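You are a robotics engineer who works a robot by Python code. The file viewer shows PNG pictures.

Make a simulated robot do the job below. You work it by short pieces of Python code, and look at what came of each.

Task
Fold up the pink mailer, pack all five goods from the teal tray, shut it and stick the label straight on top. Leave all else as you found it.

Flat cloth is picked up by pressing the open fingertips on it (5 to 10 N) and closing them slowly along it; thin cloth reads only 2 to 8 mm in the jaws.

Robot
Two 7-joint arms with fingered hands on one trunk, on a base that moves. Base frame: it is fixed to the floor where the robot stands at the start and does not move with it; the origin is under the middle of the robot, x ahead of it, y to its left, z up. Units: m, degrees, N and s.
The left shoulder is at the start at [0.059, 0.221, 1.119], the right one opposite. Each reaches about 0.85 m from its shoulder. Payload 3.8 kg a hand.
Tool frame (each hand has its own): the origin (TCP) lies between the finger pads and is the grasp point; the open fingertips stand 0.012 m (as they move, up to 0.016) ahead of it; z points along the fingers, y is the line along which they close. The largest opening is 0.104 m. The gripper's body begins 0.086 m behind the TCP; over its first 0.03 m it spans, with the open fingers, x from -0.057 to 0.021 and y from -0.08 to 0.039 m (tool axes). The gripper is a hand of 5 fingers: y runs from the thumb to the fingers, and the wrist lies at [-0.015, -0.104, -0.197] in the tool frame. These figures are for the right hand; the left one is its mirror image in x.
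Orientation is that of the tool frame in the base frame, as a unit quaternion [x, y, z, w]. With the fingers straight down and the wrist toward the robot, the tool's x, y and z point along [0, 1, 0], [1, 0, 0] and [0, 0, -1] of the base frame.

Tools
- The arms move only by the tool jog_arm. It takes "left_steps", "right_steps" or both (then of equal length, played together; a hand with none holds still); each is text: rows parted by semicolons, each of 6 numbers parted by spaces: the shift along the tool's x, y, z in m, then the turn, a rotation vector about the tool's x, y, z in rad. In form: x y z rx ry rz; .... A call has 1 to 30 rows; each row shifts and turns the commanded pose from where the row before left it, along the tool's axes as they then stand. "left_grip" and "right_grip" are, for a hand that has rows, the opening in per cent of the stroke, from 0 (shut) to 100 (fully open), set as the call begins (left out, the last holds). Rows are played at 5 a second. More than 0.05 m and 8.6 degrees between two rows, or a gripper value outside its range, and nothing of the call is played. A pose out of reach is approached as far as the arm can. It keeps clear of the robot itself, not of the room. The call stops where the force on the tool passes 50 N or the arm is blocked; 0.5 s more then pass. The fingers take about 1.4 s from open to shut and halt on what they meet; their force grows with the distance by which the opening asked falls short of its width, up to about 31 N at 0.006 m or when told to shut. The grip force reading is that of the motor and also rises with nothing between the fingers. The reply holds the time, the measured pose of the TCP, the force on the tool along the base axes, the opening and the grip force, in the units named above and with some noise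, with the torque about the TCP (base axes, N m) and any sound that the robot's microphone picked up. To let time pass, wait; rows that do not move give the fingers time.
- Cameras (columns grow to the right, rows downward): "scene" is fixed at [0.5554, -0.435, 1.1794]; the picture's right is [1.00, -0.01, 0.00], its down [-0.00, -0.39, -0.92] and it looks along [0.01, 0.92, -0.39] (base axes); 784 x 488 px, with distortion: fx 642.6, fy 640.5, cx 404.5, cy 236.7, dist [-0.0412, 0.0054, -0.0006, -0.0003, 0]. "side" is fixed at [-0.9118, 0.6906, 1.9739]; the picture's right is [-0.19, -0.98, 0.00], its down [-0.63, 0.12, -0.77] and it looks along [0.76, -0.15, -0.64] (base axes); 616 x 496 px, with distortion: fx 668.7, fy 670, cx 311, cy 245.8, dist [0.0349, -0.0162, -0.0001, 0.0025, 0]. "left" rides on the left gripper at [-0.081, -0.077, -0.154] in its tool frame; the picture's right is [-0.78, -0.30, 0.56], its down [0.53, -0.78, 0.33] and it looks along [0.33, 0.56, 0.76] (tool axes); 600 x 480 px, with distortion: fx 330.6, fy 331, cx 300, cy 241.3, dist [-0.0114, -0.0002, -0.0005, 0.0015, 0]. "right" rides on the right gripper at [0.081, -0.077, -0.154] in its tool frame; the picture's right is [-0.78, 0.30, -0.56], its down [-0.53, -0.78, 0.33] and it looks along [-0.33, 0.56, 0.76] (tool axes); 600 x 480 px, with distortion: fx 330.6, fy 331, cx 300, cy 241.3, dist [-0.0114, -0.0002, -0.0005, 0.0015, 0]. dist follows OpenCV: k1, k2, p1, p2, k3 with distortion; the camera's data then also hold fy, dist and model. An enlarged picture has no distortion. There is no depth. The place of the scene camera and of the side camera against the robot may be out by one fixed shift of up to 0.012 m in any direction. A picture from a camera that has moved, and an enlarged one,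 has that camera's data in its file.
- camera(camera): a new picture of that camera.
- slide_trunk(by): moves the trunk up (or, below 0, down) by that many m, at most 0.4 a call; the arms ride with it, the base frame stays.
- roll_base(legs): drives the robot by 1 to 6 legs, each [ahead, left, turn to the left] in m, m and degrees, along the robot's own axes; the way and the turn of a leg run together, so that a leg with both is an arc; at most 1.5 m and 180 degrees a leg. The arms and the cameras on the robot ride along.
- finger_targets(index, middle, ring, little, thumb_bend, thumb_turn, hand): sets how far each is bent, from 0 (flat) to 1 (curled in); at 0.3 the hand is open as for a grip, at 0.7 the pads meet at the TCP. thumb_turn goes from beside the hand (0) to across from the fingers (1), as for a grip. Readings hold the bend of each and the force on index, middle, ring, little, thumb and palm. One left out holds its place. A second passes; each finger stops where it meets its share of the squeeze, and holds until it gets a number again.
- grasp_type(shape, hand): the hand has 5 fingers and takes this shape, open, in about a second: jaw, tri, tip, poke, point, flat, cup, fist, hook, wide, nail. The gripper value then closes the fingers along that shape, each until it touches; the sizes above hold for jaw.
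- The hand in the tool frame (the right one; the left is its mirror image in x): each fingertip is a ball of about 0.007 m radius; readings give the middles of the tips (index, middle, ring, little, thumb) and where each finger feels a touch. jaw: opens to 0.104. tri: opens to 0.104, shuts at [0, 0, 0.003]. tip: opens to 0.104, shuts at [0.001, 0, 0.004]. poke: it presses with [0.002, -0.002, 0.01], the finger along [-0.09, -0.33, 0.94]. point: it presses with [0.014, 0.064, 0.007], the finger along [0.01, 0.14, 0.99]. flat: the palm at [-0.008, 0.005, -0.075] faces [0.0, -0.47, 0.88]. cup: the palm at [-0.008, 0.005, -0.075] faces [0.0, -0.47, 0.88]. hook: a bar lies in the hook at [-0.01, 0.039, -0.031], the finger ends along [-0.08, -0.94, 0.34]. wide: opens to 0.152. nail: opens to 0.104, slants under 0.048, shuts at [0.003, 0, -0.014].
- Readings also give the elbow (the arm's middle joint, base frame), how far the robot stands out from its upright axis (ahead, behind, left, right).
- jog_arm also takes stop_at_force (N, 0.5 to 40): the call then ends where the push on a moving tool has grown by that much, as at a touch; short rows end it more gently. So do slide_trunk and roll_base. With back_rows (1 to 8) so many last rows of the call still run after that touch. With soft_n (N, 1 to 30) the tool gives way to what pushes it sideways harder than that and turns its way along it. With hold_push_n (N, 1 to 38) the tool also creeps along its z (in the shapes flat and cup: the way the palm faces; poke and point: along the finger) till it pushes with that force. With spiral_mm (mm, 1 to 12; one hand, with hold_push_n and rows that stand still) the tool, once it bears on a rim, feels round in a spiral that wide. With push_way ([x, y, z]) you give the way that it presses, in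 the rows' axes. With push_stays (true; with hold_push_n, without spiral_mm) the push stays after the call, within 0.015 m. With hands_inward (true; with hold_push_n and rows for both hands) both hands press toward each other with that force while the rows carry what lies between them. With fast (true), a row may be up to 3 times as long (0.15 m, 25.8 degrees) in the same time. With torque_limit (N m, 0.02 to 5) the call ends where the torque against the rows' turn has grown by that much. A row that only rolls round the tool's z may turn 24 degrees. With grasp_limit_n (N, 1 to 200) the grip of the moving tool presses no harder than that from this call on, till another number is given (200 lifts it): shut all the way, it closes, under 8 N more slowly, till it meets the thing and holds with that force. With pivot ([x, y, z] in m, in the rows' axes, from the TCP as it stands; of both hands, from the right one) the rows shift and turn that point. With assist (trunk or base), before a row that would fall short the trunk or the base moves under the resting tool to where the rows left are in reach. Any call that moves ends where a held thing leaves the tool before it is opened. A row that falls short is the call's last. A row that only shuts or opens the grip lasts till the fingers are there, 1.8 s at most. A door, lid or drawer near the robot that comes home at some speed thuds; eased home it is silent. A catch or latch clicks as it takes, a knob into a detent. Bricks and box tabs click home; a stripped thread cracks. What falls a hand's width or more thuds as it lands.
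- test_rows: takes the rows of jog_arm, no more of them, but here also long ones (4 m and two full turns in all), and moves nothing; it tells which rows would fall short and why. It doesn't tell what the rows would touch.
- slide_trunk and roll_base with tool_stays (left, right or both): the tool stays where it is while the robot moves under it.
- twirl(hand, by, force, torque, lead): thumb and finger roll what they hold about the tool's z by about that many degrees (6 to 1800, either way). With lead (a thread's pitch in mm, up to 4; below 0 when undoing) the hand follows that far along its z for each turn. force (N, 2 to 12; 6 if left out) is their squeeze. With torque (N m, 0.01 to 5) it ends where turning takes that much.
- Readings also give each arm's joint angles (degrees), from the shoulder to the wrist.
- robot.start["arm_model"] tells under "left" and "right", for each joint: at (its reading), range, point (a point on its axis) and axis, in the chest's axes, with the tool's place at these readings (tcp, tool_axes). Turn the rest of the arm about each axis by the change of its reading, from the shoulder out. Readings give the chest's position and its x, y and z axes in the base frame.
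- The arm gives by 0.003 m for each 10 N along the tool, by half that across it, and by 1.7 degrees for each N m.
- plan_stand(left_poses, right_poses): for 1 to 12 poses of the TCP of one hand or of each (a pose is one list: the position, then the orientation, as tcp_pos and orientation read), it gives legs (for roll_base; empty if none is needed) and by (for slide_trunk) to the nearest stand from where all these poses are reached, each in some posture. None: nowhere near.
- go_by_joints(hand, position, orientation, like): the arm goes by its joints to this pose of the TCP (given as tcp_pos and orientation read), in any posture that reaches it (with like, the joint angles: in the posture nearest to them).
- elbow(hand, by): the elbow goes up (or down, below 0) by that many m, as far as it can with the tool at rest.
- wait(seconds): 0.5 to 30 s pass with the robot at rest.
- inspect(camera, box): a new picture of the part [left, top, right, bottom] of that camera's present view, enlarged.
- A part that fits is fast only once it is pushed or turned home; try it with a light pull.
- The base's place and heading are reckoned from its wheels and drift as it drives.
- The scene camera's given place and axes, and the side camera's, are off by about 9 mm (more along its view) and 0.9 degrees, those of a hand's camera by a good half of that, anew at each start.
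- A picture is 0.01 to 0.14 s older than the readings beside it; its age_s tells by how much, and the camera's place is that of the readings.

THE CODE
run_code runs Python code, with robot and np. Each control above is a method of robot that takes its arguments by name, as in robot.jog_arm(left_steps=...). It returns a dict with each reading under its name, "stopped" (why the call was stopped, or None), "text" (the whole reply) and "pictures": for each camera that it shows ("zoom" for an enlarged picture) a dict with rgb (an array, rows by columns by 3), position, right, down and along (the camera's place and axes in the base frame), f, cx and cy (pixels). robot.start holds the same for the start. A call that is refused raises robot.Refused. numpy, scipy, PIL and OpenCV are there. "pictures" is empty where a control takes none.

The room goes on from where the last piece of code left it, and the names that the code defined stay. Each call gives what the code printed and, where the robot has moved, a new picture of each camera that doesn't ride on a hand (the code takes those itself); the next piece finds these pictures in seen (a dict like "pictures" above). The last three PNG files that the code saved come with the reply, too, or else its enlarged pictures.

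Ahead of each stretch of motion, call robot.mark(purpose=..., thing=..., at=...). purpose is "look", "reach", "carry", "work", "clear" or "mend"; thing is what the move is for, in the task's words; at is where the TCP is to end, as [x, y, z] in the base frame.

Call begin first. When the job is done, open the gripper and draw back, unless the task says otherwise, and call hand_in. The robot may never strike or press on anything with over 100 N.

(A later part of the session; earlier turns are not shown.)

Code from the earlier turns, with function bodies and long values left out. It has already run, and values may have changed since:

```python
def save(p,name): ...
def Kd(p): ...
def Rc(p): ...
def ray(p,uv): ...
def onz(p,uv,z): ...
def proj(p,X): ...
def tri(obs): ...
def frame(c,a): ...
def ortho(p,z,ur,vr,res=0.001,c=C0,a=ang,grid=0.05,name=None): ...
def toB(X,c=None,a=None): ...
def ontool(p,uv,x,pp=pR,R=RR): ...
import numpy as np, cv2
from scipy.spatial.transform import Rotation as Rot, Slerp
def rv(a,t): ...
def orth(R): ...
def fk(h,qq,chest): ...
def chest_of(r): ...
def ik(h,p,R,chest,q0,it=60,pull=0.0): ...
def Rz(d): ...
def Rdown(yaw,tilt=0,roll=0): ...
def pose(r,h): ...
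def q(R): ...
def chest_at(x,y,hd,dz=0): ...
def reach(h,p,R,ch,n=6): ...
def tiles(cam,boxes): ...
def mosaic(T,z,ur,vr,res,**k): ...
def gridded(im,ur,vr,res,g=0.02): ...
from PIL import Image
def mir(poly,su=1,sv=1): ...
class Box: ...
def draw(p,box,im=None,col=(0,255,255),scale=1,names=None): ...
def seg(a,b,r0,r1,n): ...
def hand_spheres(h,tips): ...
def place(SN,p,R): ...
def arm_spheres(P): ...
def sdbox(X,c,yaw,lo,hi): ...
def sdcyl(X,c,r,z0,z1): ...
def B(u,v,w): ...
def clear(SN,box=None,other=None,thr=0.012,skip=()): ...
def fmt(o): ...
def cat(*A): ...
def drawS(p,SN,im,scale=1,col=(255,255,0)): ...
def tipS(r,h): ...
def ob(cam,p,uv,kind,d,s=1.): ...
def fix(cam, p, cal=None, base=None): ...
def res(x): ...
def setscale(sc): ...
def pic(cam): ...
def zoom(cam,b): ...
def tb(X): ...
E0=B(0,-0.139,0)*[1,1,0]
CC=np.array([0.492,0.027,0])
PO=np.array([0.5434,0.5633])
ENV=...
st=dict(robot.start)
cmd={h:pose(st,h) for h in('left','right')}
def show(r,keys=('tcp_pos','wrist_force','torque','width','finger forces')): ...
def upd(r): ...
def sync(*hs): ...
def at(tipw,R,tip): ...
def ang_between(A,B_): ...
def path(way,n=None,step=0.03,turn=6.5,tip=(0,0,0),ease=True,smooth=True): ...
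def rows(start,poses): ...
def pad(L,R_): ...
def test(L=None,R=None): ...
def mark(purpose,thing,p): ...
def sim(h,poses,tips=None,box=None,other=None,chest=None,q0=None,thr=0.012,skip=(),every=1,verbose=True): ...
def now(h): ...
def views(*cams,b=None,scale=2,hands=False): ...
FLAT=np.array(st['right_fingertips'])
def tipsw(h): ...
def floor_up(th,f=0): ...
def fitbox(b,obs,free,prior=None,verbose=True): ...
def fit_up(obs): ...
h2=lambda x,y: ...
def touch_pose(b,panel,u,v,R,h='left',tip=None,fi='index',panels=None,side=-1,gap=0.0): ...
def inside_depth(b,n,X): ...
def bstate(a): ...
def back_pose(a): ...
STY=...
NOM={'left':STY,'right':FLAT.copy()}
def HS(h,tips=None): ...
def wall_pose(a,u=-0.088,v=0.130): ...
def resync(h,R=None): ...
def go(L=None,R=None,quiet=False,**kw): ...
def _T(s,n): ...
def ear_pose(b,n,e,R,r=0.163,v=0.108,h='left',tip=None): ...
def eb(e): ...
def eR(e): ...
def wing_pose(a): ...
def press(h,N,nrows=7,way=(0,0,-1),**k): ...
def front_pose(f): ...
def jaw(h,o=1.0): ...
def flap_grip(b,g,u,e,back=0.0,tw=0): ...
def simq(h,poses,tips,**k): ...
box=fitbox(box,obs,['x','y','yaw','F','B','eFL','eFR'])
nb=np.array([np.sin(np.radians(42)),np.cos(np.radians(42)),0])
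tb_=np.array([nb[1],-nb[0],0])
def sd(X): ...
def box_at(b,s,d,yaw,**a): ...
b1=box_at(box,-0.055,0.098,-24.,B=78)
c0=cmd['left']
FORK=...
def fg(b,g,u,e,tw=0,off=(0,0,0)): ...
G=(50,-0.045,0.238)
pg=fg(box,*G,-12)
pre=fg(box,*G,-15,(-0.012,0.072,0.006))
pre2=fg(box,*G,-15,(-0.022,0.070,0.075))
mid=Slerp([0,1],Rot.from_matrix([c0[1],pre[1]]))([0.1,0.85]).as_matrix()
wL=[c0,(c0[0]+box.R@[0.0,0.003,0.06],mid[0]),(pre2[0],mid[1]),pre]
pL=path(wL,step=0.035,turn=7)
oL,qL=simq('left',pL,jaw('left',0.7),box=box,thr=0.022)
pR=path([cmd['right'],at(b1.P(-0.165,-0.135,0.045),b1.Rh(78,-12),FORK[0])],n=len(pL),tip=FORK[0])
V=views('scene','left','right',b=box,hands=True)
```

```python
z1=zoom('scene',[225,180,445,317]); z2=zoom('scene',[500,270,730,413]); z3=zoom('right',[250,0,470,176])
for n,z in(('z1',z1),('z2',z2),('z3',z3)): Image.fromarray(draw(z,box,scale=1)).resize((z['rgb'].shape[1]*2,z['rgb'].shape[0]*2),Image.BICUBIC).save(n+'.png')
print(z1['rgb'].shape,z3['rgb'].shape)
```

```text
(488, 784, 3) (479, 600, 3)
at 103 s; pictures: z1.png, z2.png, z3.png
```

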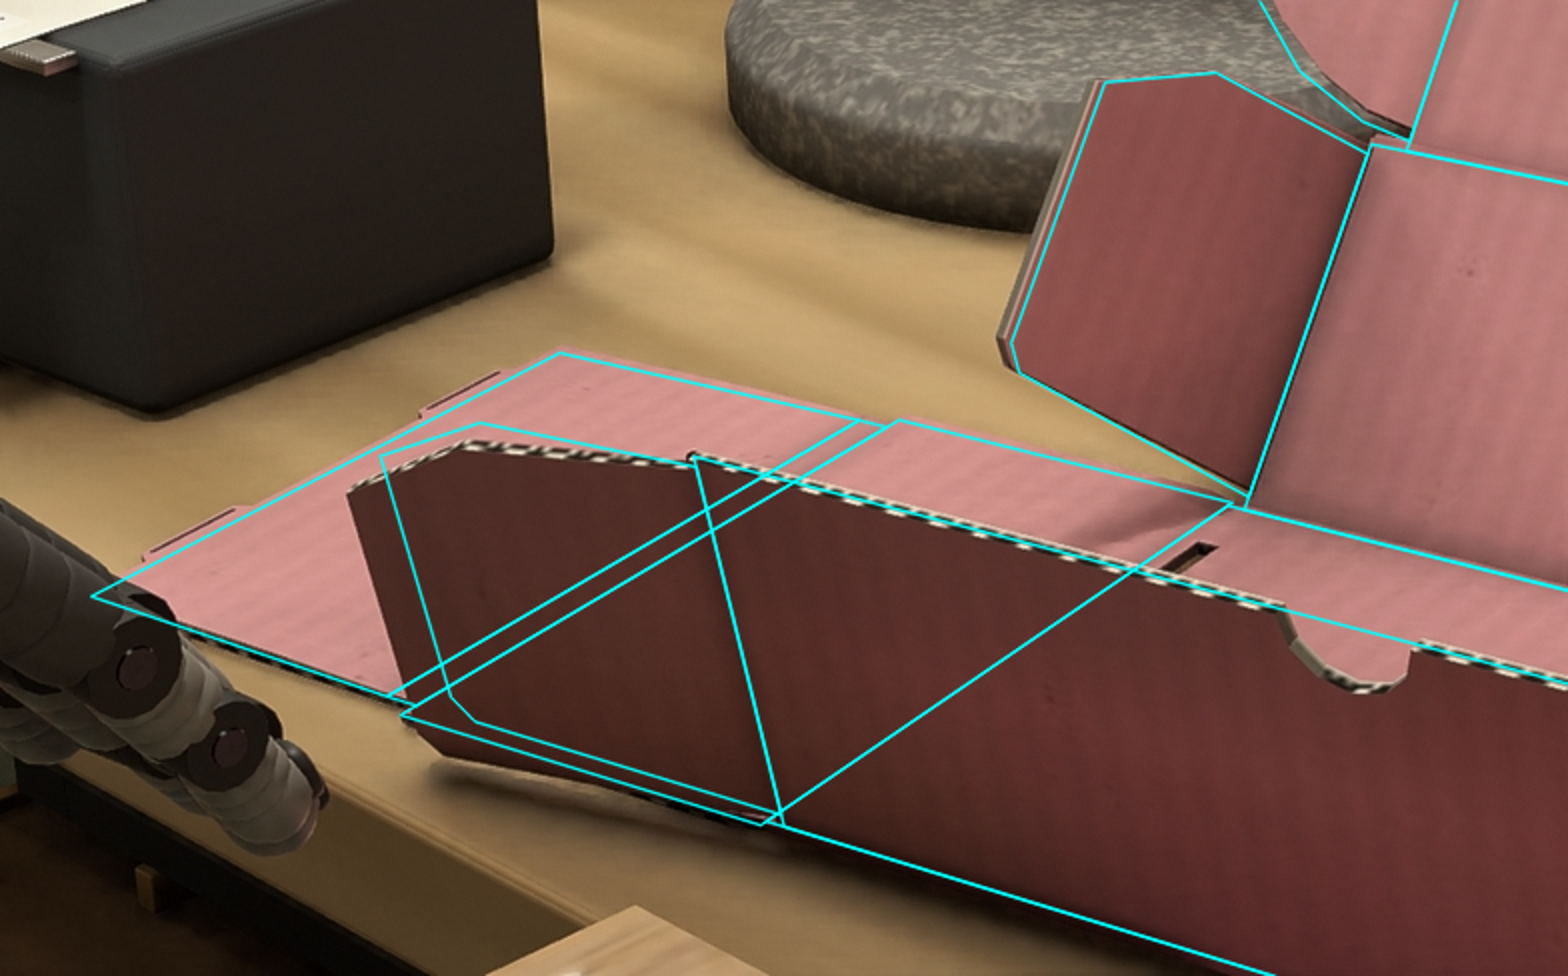

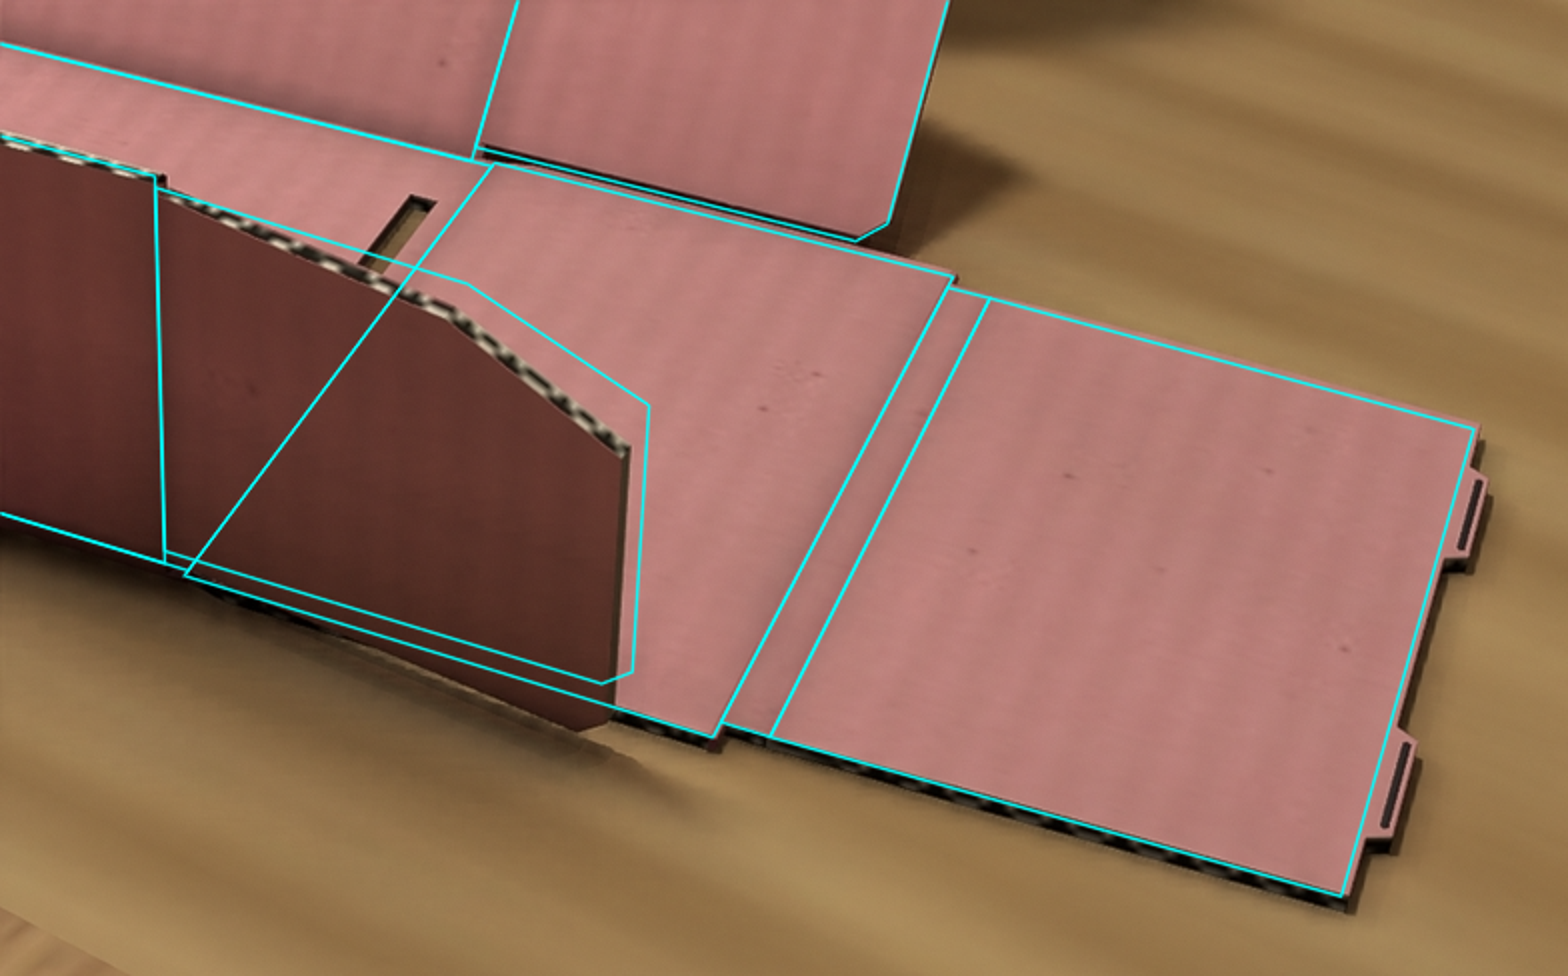

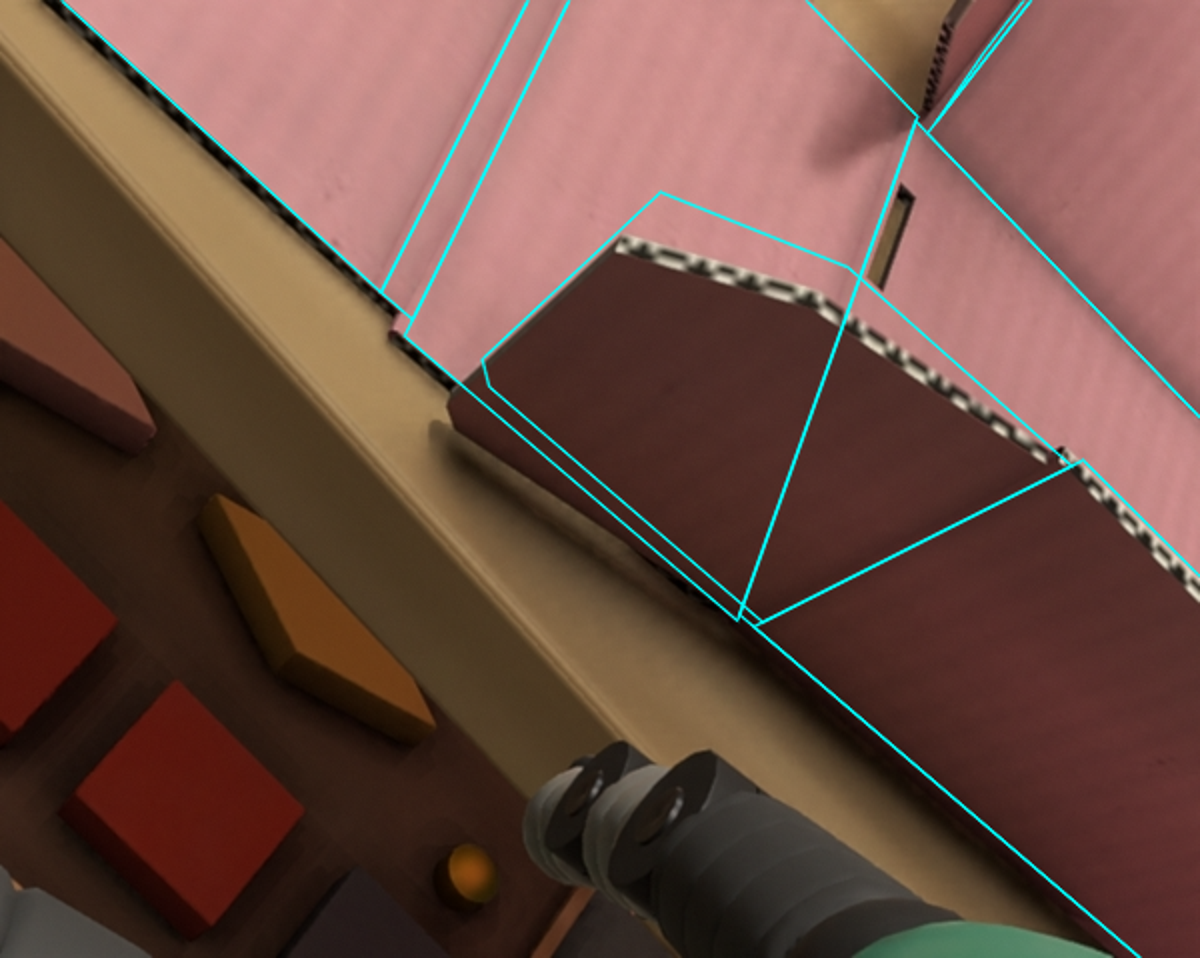

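```python
lc=V['left']; sc=V['scene']
obs=[(z1,h2(348,494),'eFL',(-179,-125),-3),(z3,h2(615,245),'eFL',(-179,-125),-3),(z2,h2(624,457),'eFR',(179,-125),-3),(z2,h2(1349,896),'iR',(267.5,-64)),(z2,h2(1479,424),'iR',(267.5,64)),(z1,h2(557,347),'iL',(-267.5,64)),
(z1,h2(692,453),'F',(-112.5,-142)),(z2,h2(165,176),'F',(112.5,-142)),(z1,h2(1104,80),'eBL',(-179,125)),
(lc,h2(1096,708),'wR',(170,249)),(lc,h2(289,838),'wL',(-170,249)),(sc,h2(1324,314),'wR',(170,249)),(sc,h2(806,236),'wL',(-170,249)),(lc,h2(1095,848),'iR',(267.5,64))]
box=fitbox(box,obs,['x','y','yaw','F','B','eFL','eFR','eBL','wL','wR'])
p,R=pose(st,'left')
for T in (jaw('left',0.7),jaw('left',0.3)): print(fmt(clear(place(hand_spheres('left',T),p,R),box,thr=0.03)))
Image.fromarray(draw(lc,box,scale=2)).save('v_left.png')
```

```text
fit [0.6247 0.2085 0.8243] -31.78 [0. 0. 0.] {'B': 50.9, 'lid': 1.0, 'wL': 5.7, 'eBL': 71.4, 'F': 74.6, 'eFL': -5.8, 'eFR': -6.5, 'wR': -2.0} res mm [ 0.4 -0.1  3.   1.3  0.  -0.  -0.1 -2.1 -0.3 -1.1  2.3  0.2  0.8  1.  -0.8  0.3  0.  -0.6 -1.2  1.  -3.   1.1  0.7  0.   2.9  1.8 -1.5  2. ]
little/flap:28 ring/flap:28
ring/flap:8 little/flap:10 middle/flap:13 index/flap:23 thumb/flap:25
at 103 s; pictures: v_left.png
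```

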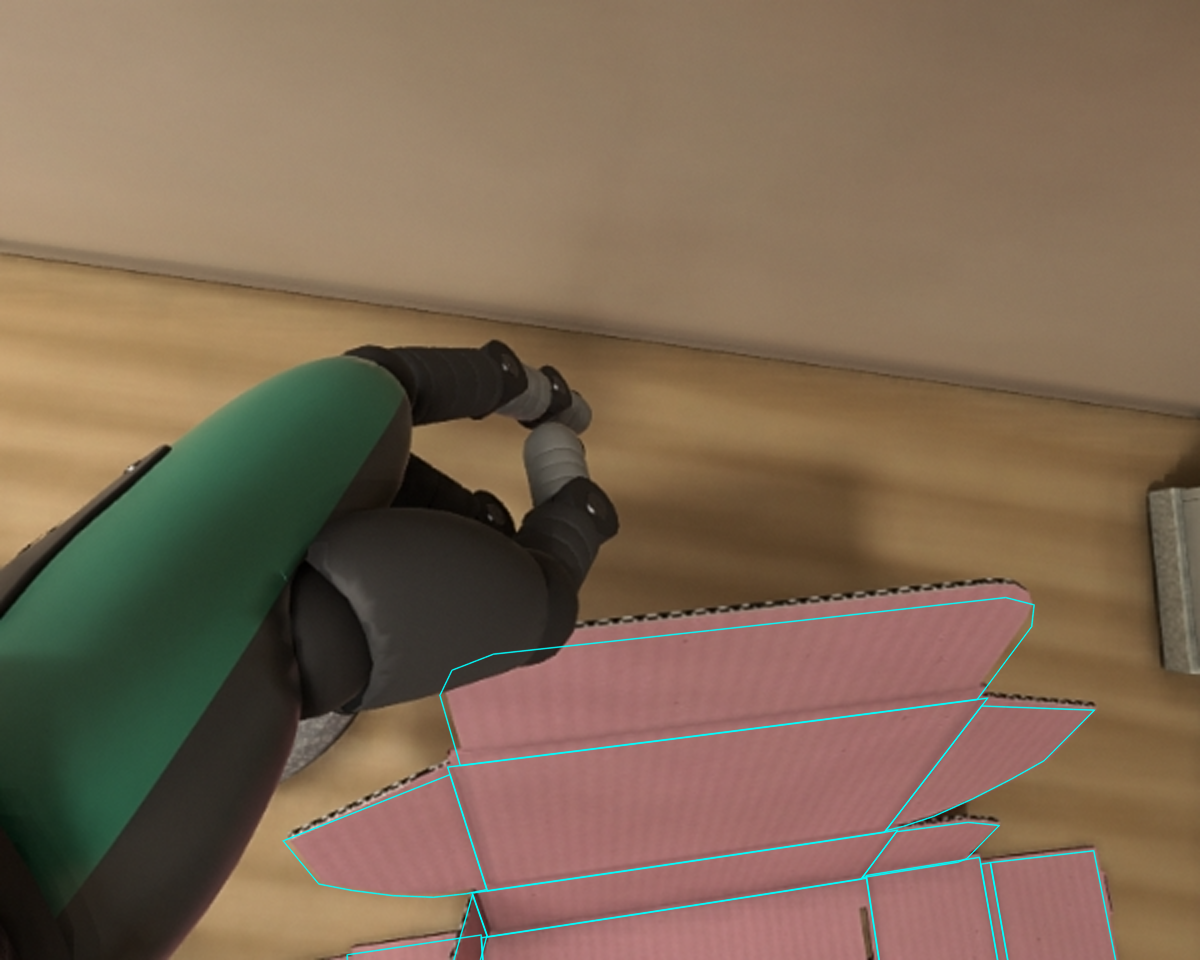

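```python
pg=fg(box,*G,-11,(0,0,-0.003))
mark('reach','pink mailer lid flap',pg[0])
upd(robot.grasp_type(shape='jaw',hand='left'))
upd(robot.finger_targets(index=0.1,middle=1,ring=1,little=1,thumb_bend=0.64,thumb_turn=1,hand='right'))
pL=path([cmd['left'],pg],n=5)
r=go(pL,None,left_grip=55)
print(st['left_fingertips'],st['right_fingertips'],st['right_bend'])
V=views('scene','left',b=box,hands=True)
```

```text
t 106.9 stopped: None
  left {'tcp_pos': [0.7031, 0.4174, 1.0055], 'wrist_force': [-0.5, 0.4, 0.0], 'torque': [0.02, 0.02, 0.0], 'width': 0.056, 'finger forces': [0.0, 0.1, 0.0, 0.0, 0.0, 0.0]}
  right {'tcp_pos': [0.3453, 0.0488, 0.876], 'wrist_force': [0.0, 0.0, 0.0], 'torque': [-0.03, -0.01, -0.01], 'width': 0.0966, 'finger forces': [0.0, 0.0, 0.1, 0.0, 0.1, 0.0]}
  + left joints allow a turn about the tool's z of [100.0, -20.0]
  err left [-0.3 -3.6 -2.6] 0.9 elbow [0.2613, 0.4315, 1.1185] [94.8, 51.3, -66.8, 55.4, 74.5, -74.2, 87.9]
[[-0.0062, 0.0357, 0.0044], [0.0112, 0.0359, 0.0042], [0.0266, 0.036, 0.0019], [0.0416, 0.038, -0.012], [0.0001, -0.0345, 0.0026]] [[0.01, 0.085, -0.0135], [-0.0089, -0.0214, -0.0188], [-0.023, -0.0235, -0.0355], [-0.0378, -0.008, -0.0174], [0.064, -0.0119, -0.0142]] [0.1, 0.83, 0.87, 0.76, 0.38, 0.51]
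at 107 s; pictures: scene, side, v_scene.png, v_left.png
```

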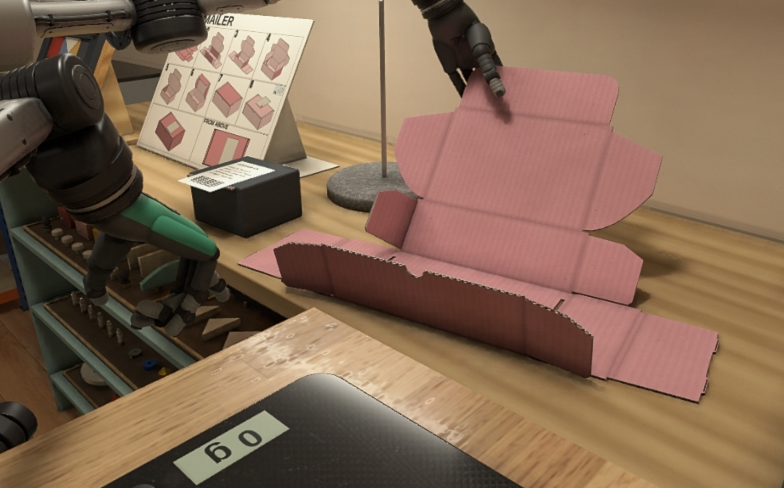

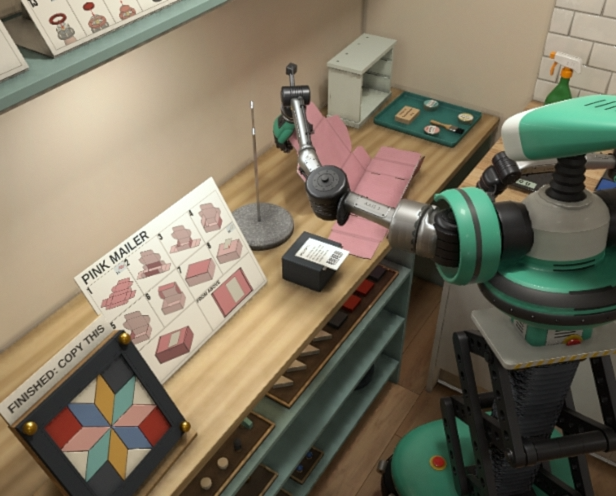

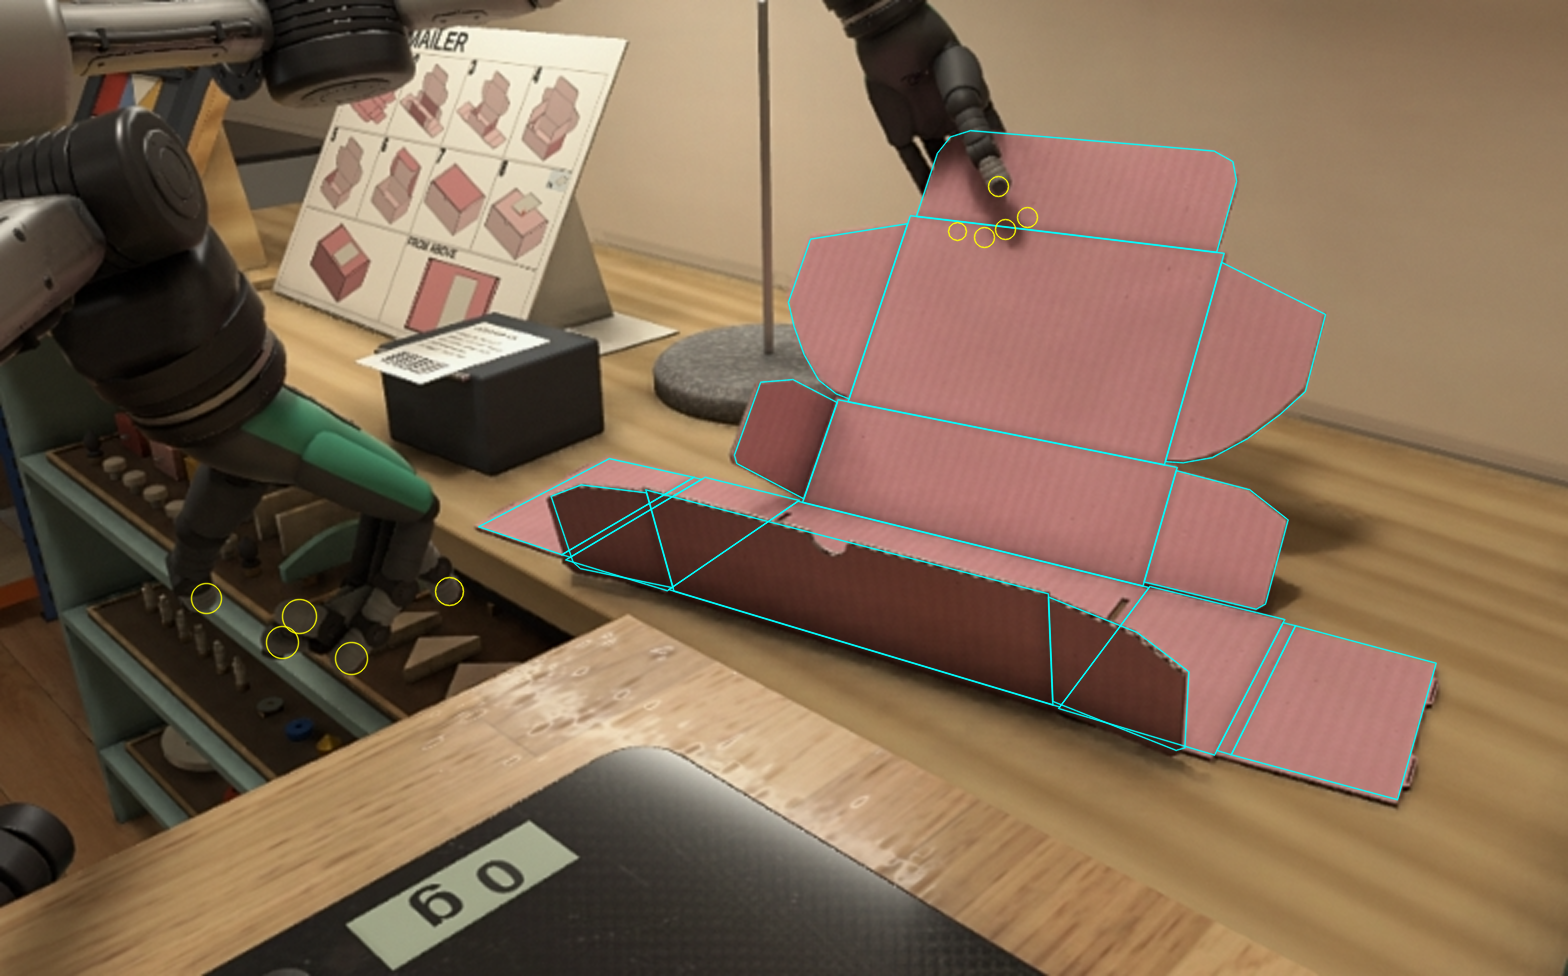

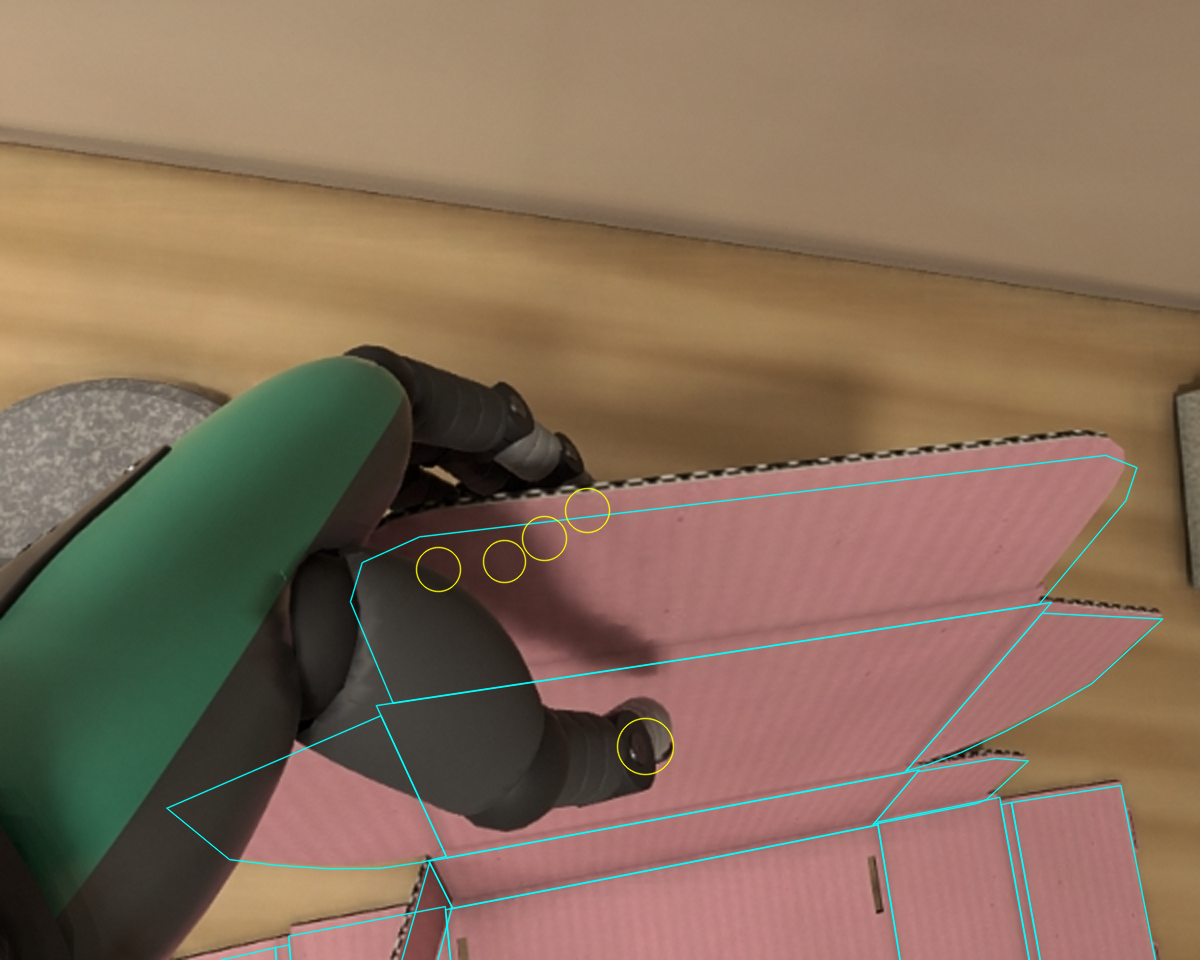

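```python
r=go([cmd['left']],None,left_grip=0,grasp_limit_n=22)
print(st['left_fingertips'],st['left_grip_force'],st['left_touch'],st['right_bend'])
upd(robot.finger_targets(index=0.1,middle=1,ring=1,little=1,thumb_bend=0.64,thumb_turn=1,hand='right'))
print(st['right_fingertips'],st['right_bend'],st['left_finger forces'],st['left_wrist_force'],st['left_torque'])
V=views('scene','left',b=box,hands=True)
```

```text
t 109.8 stopped: None
  left {'tcp_pos': [0.7034, 0.4176, 1.0054], 'wrist_force': [-0.7, 0.5, 0.1], 'torque': [-0.06, -0.03, -0.06], 'width': 0.0, 'finger forces': [15.4, 3.6, 2.1, 0.6, 21.8, 0.0]}
  right {'tcp_pos': [0.3452, 0.0488, 0.876], 'wrist_force': [0.6, 0.1, 0.3], 'torque': [0.02, -0.01, 0.03], 'width': 0.0877, 'finger forces': [0.0, 0.0, 0.0, 0.0, 0.0, 0.0]}
  + left_mean force [0.05, 0.27, -0.17]
  + left_touch [[-0.0057, -0.0022, 0.0024], [0.0108, -0.0027, 0.0018], [0.0274, -0.0032, -0.0006], [0.0421, -0.002, -0.0133], [0.0001, -0.006, 0.0034]]
  + right_mean force [0.0, -0.04, 0.03]
  + left joints allow a turn about the tool's z of [100.0, -20.0]
  err left [-0.  -3.4 -2.7] 0.6 elbow [0.2613, 0.4315, 1.1185] [94.8, 51.3, -66.8, 55.3, 74.6, -74.0, 87.7]
[[-0.0064, 0.0018, 0.0032], [0.0107, 0.0015, 0.0023], [0.0278, 0.0017, -0.0003], [0.0416, 0.0032, -0.0129], [-0.0012, -0.01, 0.0036]] 22.0 [[-0.0057, -0.0022, 0.0024], [0.0108, -0.0027, 0.0018], [0.0274, -0.0032, -0.0006], [0.0421, -0.002, -0.0133], [0.0001, -0.006, 0.0034]] [0.1, 1.0, 1.0, 0.93, 0.64, 1.0]
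[[0.01, 0.085, -0.0135], [-0.0084, -0.007, -0.0571], [-0.0242, -0.0103, -0.0633], [-0.0356, -0.0114, -0.0664], [0.0001, -0.0156, 0.0026]] [0.1, 1.0, 1.0, 0.99, 0.64, 1.0] [15.2, 3.7, 2.3, 0.9, 22.2, 0.0] [-1.0, 0.2, 0.2] [-0.07, -0.1, -0.05]
at 111 s; pictures: scene, side, v_scene.png, v_left.png
```

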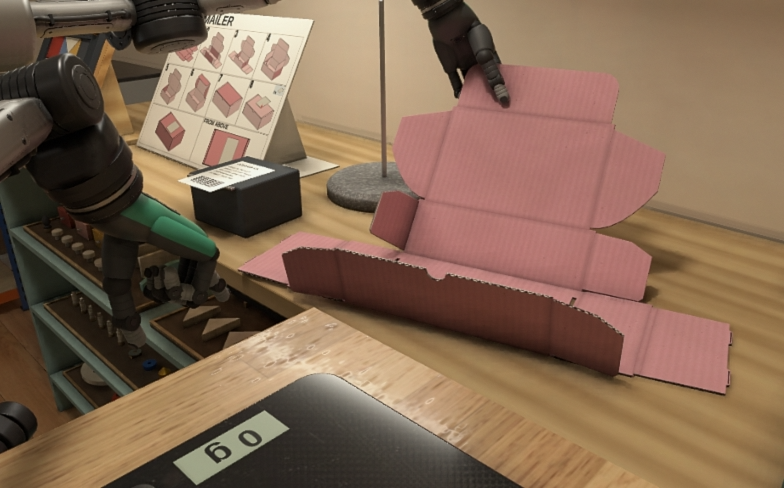

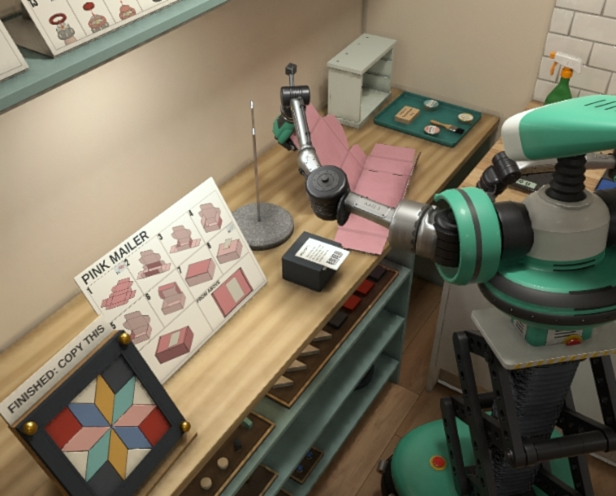

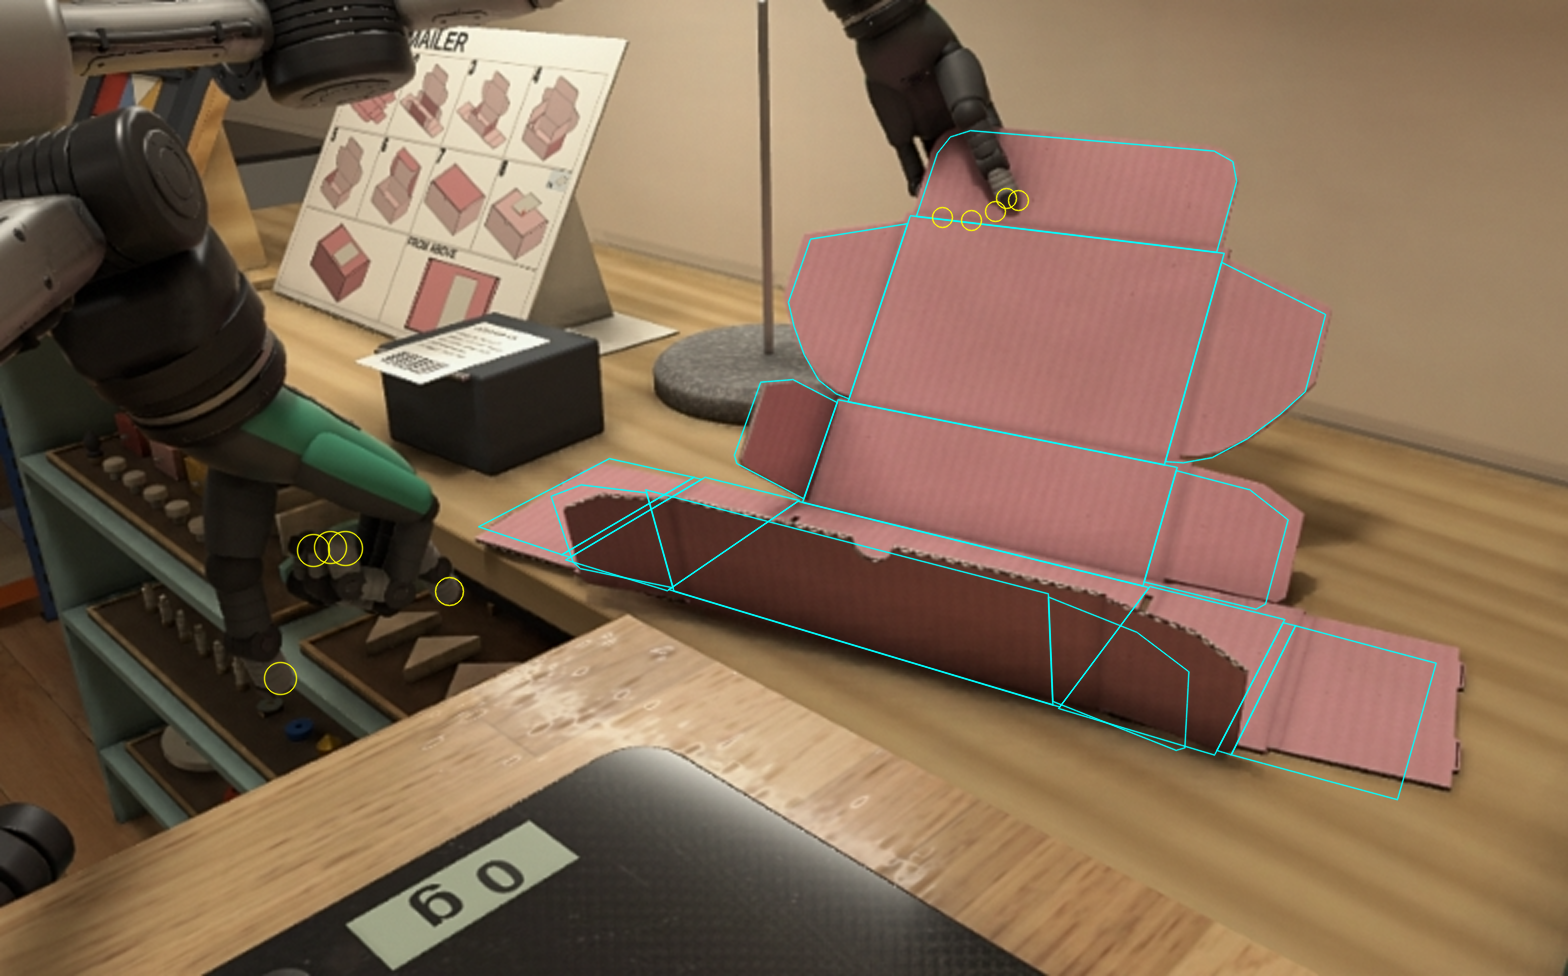

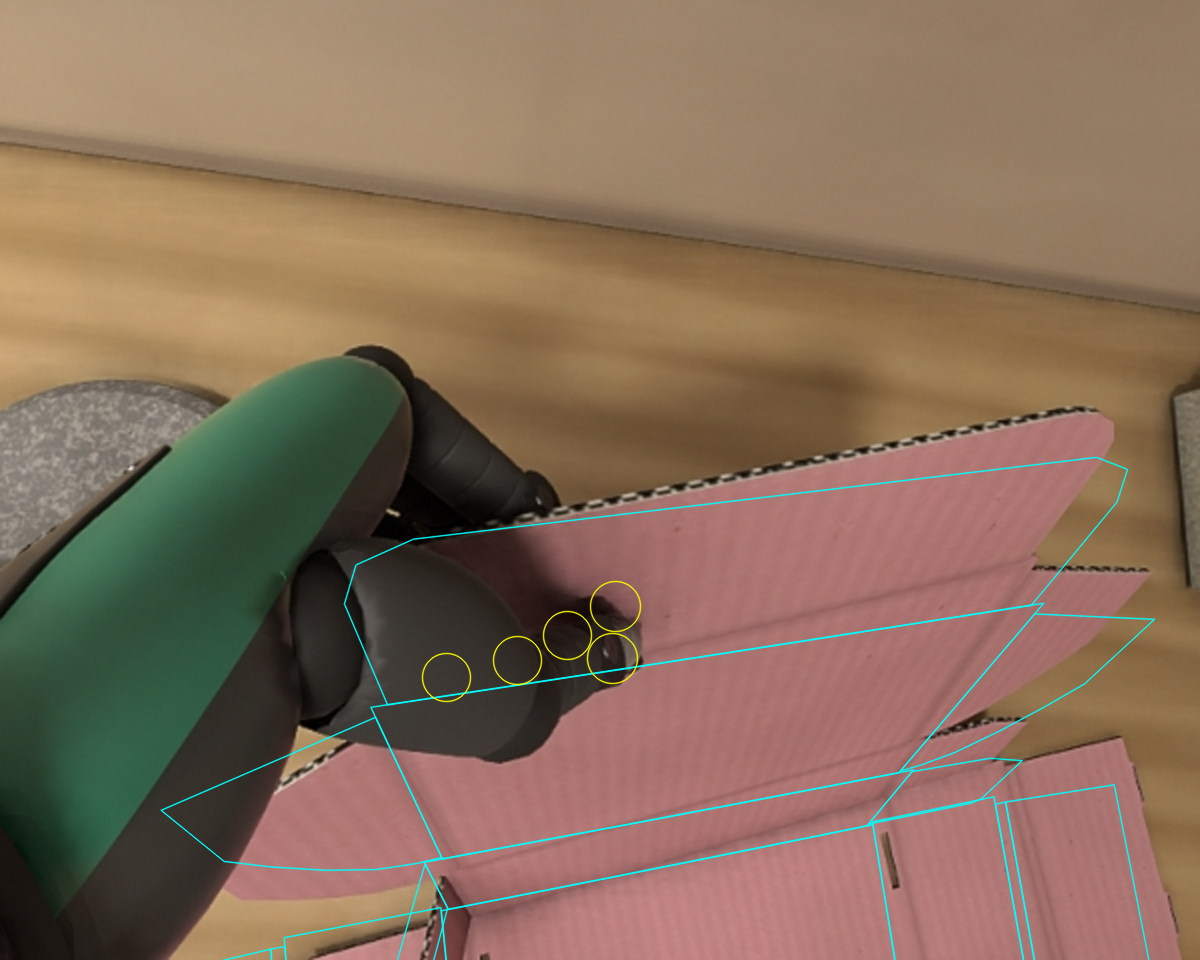

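```python
lc=V['left']; sc=V['scene']
NOM['left']=np.array(st['left_fingertips']); NOM['right']=np.array(st['right_fingertips']); FORK=NOM['right'].copy(); TI=FORK[0]
obs=[(sc,h2(1451,786),'iR',(267.5,-64)),(sc,h2(1460,647),'iR',(267.5,64)),(sc,h2(477,541),'iL',(-267.5,-64)),(sc,h2(1332,310),'wR',(170,249)),(sc,h2(803,235),'wL',(-170,249)),(sc,h2(1303,517),'eBR',(179,125)),
(sc,h2(1245,673),'eFR',(179,-125),-3),(sc,h2(565,506),'eFL',(-179,-125),-3),(lc,h2(1148,574),'wR',(170,249)),(lc,h2(1122,738),'iR',(267.5,64))]
box=fitbox(box,obs,['x','y','yaw','B','lid','tx','ty','z'])
print(sd(box.c))
im=draw(sc,box,scale=2); im=drawS(sc,now('right'),im,2); im=drawS(sc,now('left'),im,2); Image.fromarray(im).save('v_scene.png')
z=zoom('scene',[60,190,290,350]); Image.fromarray(drawS(z,place(HS('right'),*pose(st,'right')),cv2.resize(z['rgb'],None,fx=2,fy=2),2)).save('z.png')
```

```text
fit [0.6386 0.2018 0.828 ] -26.99 [0.919  0.8562 0.    ] {'B': 39.4, 'lid': 17.7, 'wL': 5.7, 'eBL': 71.4, 'F': 74.6, 'eFL': -5.8, 'eFR': -6.5, 'wR': -2.0} res mm [ 0.3 -0.2 -0.2 -1.1  1.  -2.6  0.1 -1.   0.6  1.6  1.6 -1.7  2.   0.4 -0.6  1.9 -0.8  1.1 -2.3  1.8]
[[-0.0369  0.1461]]
at 111 s; pictures: v_scene.png, z.png
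```

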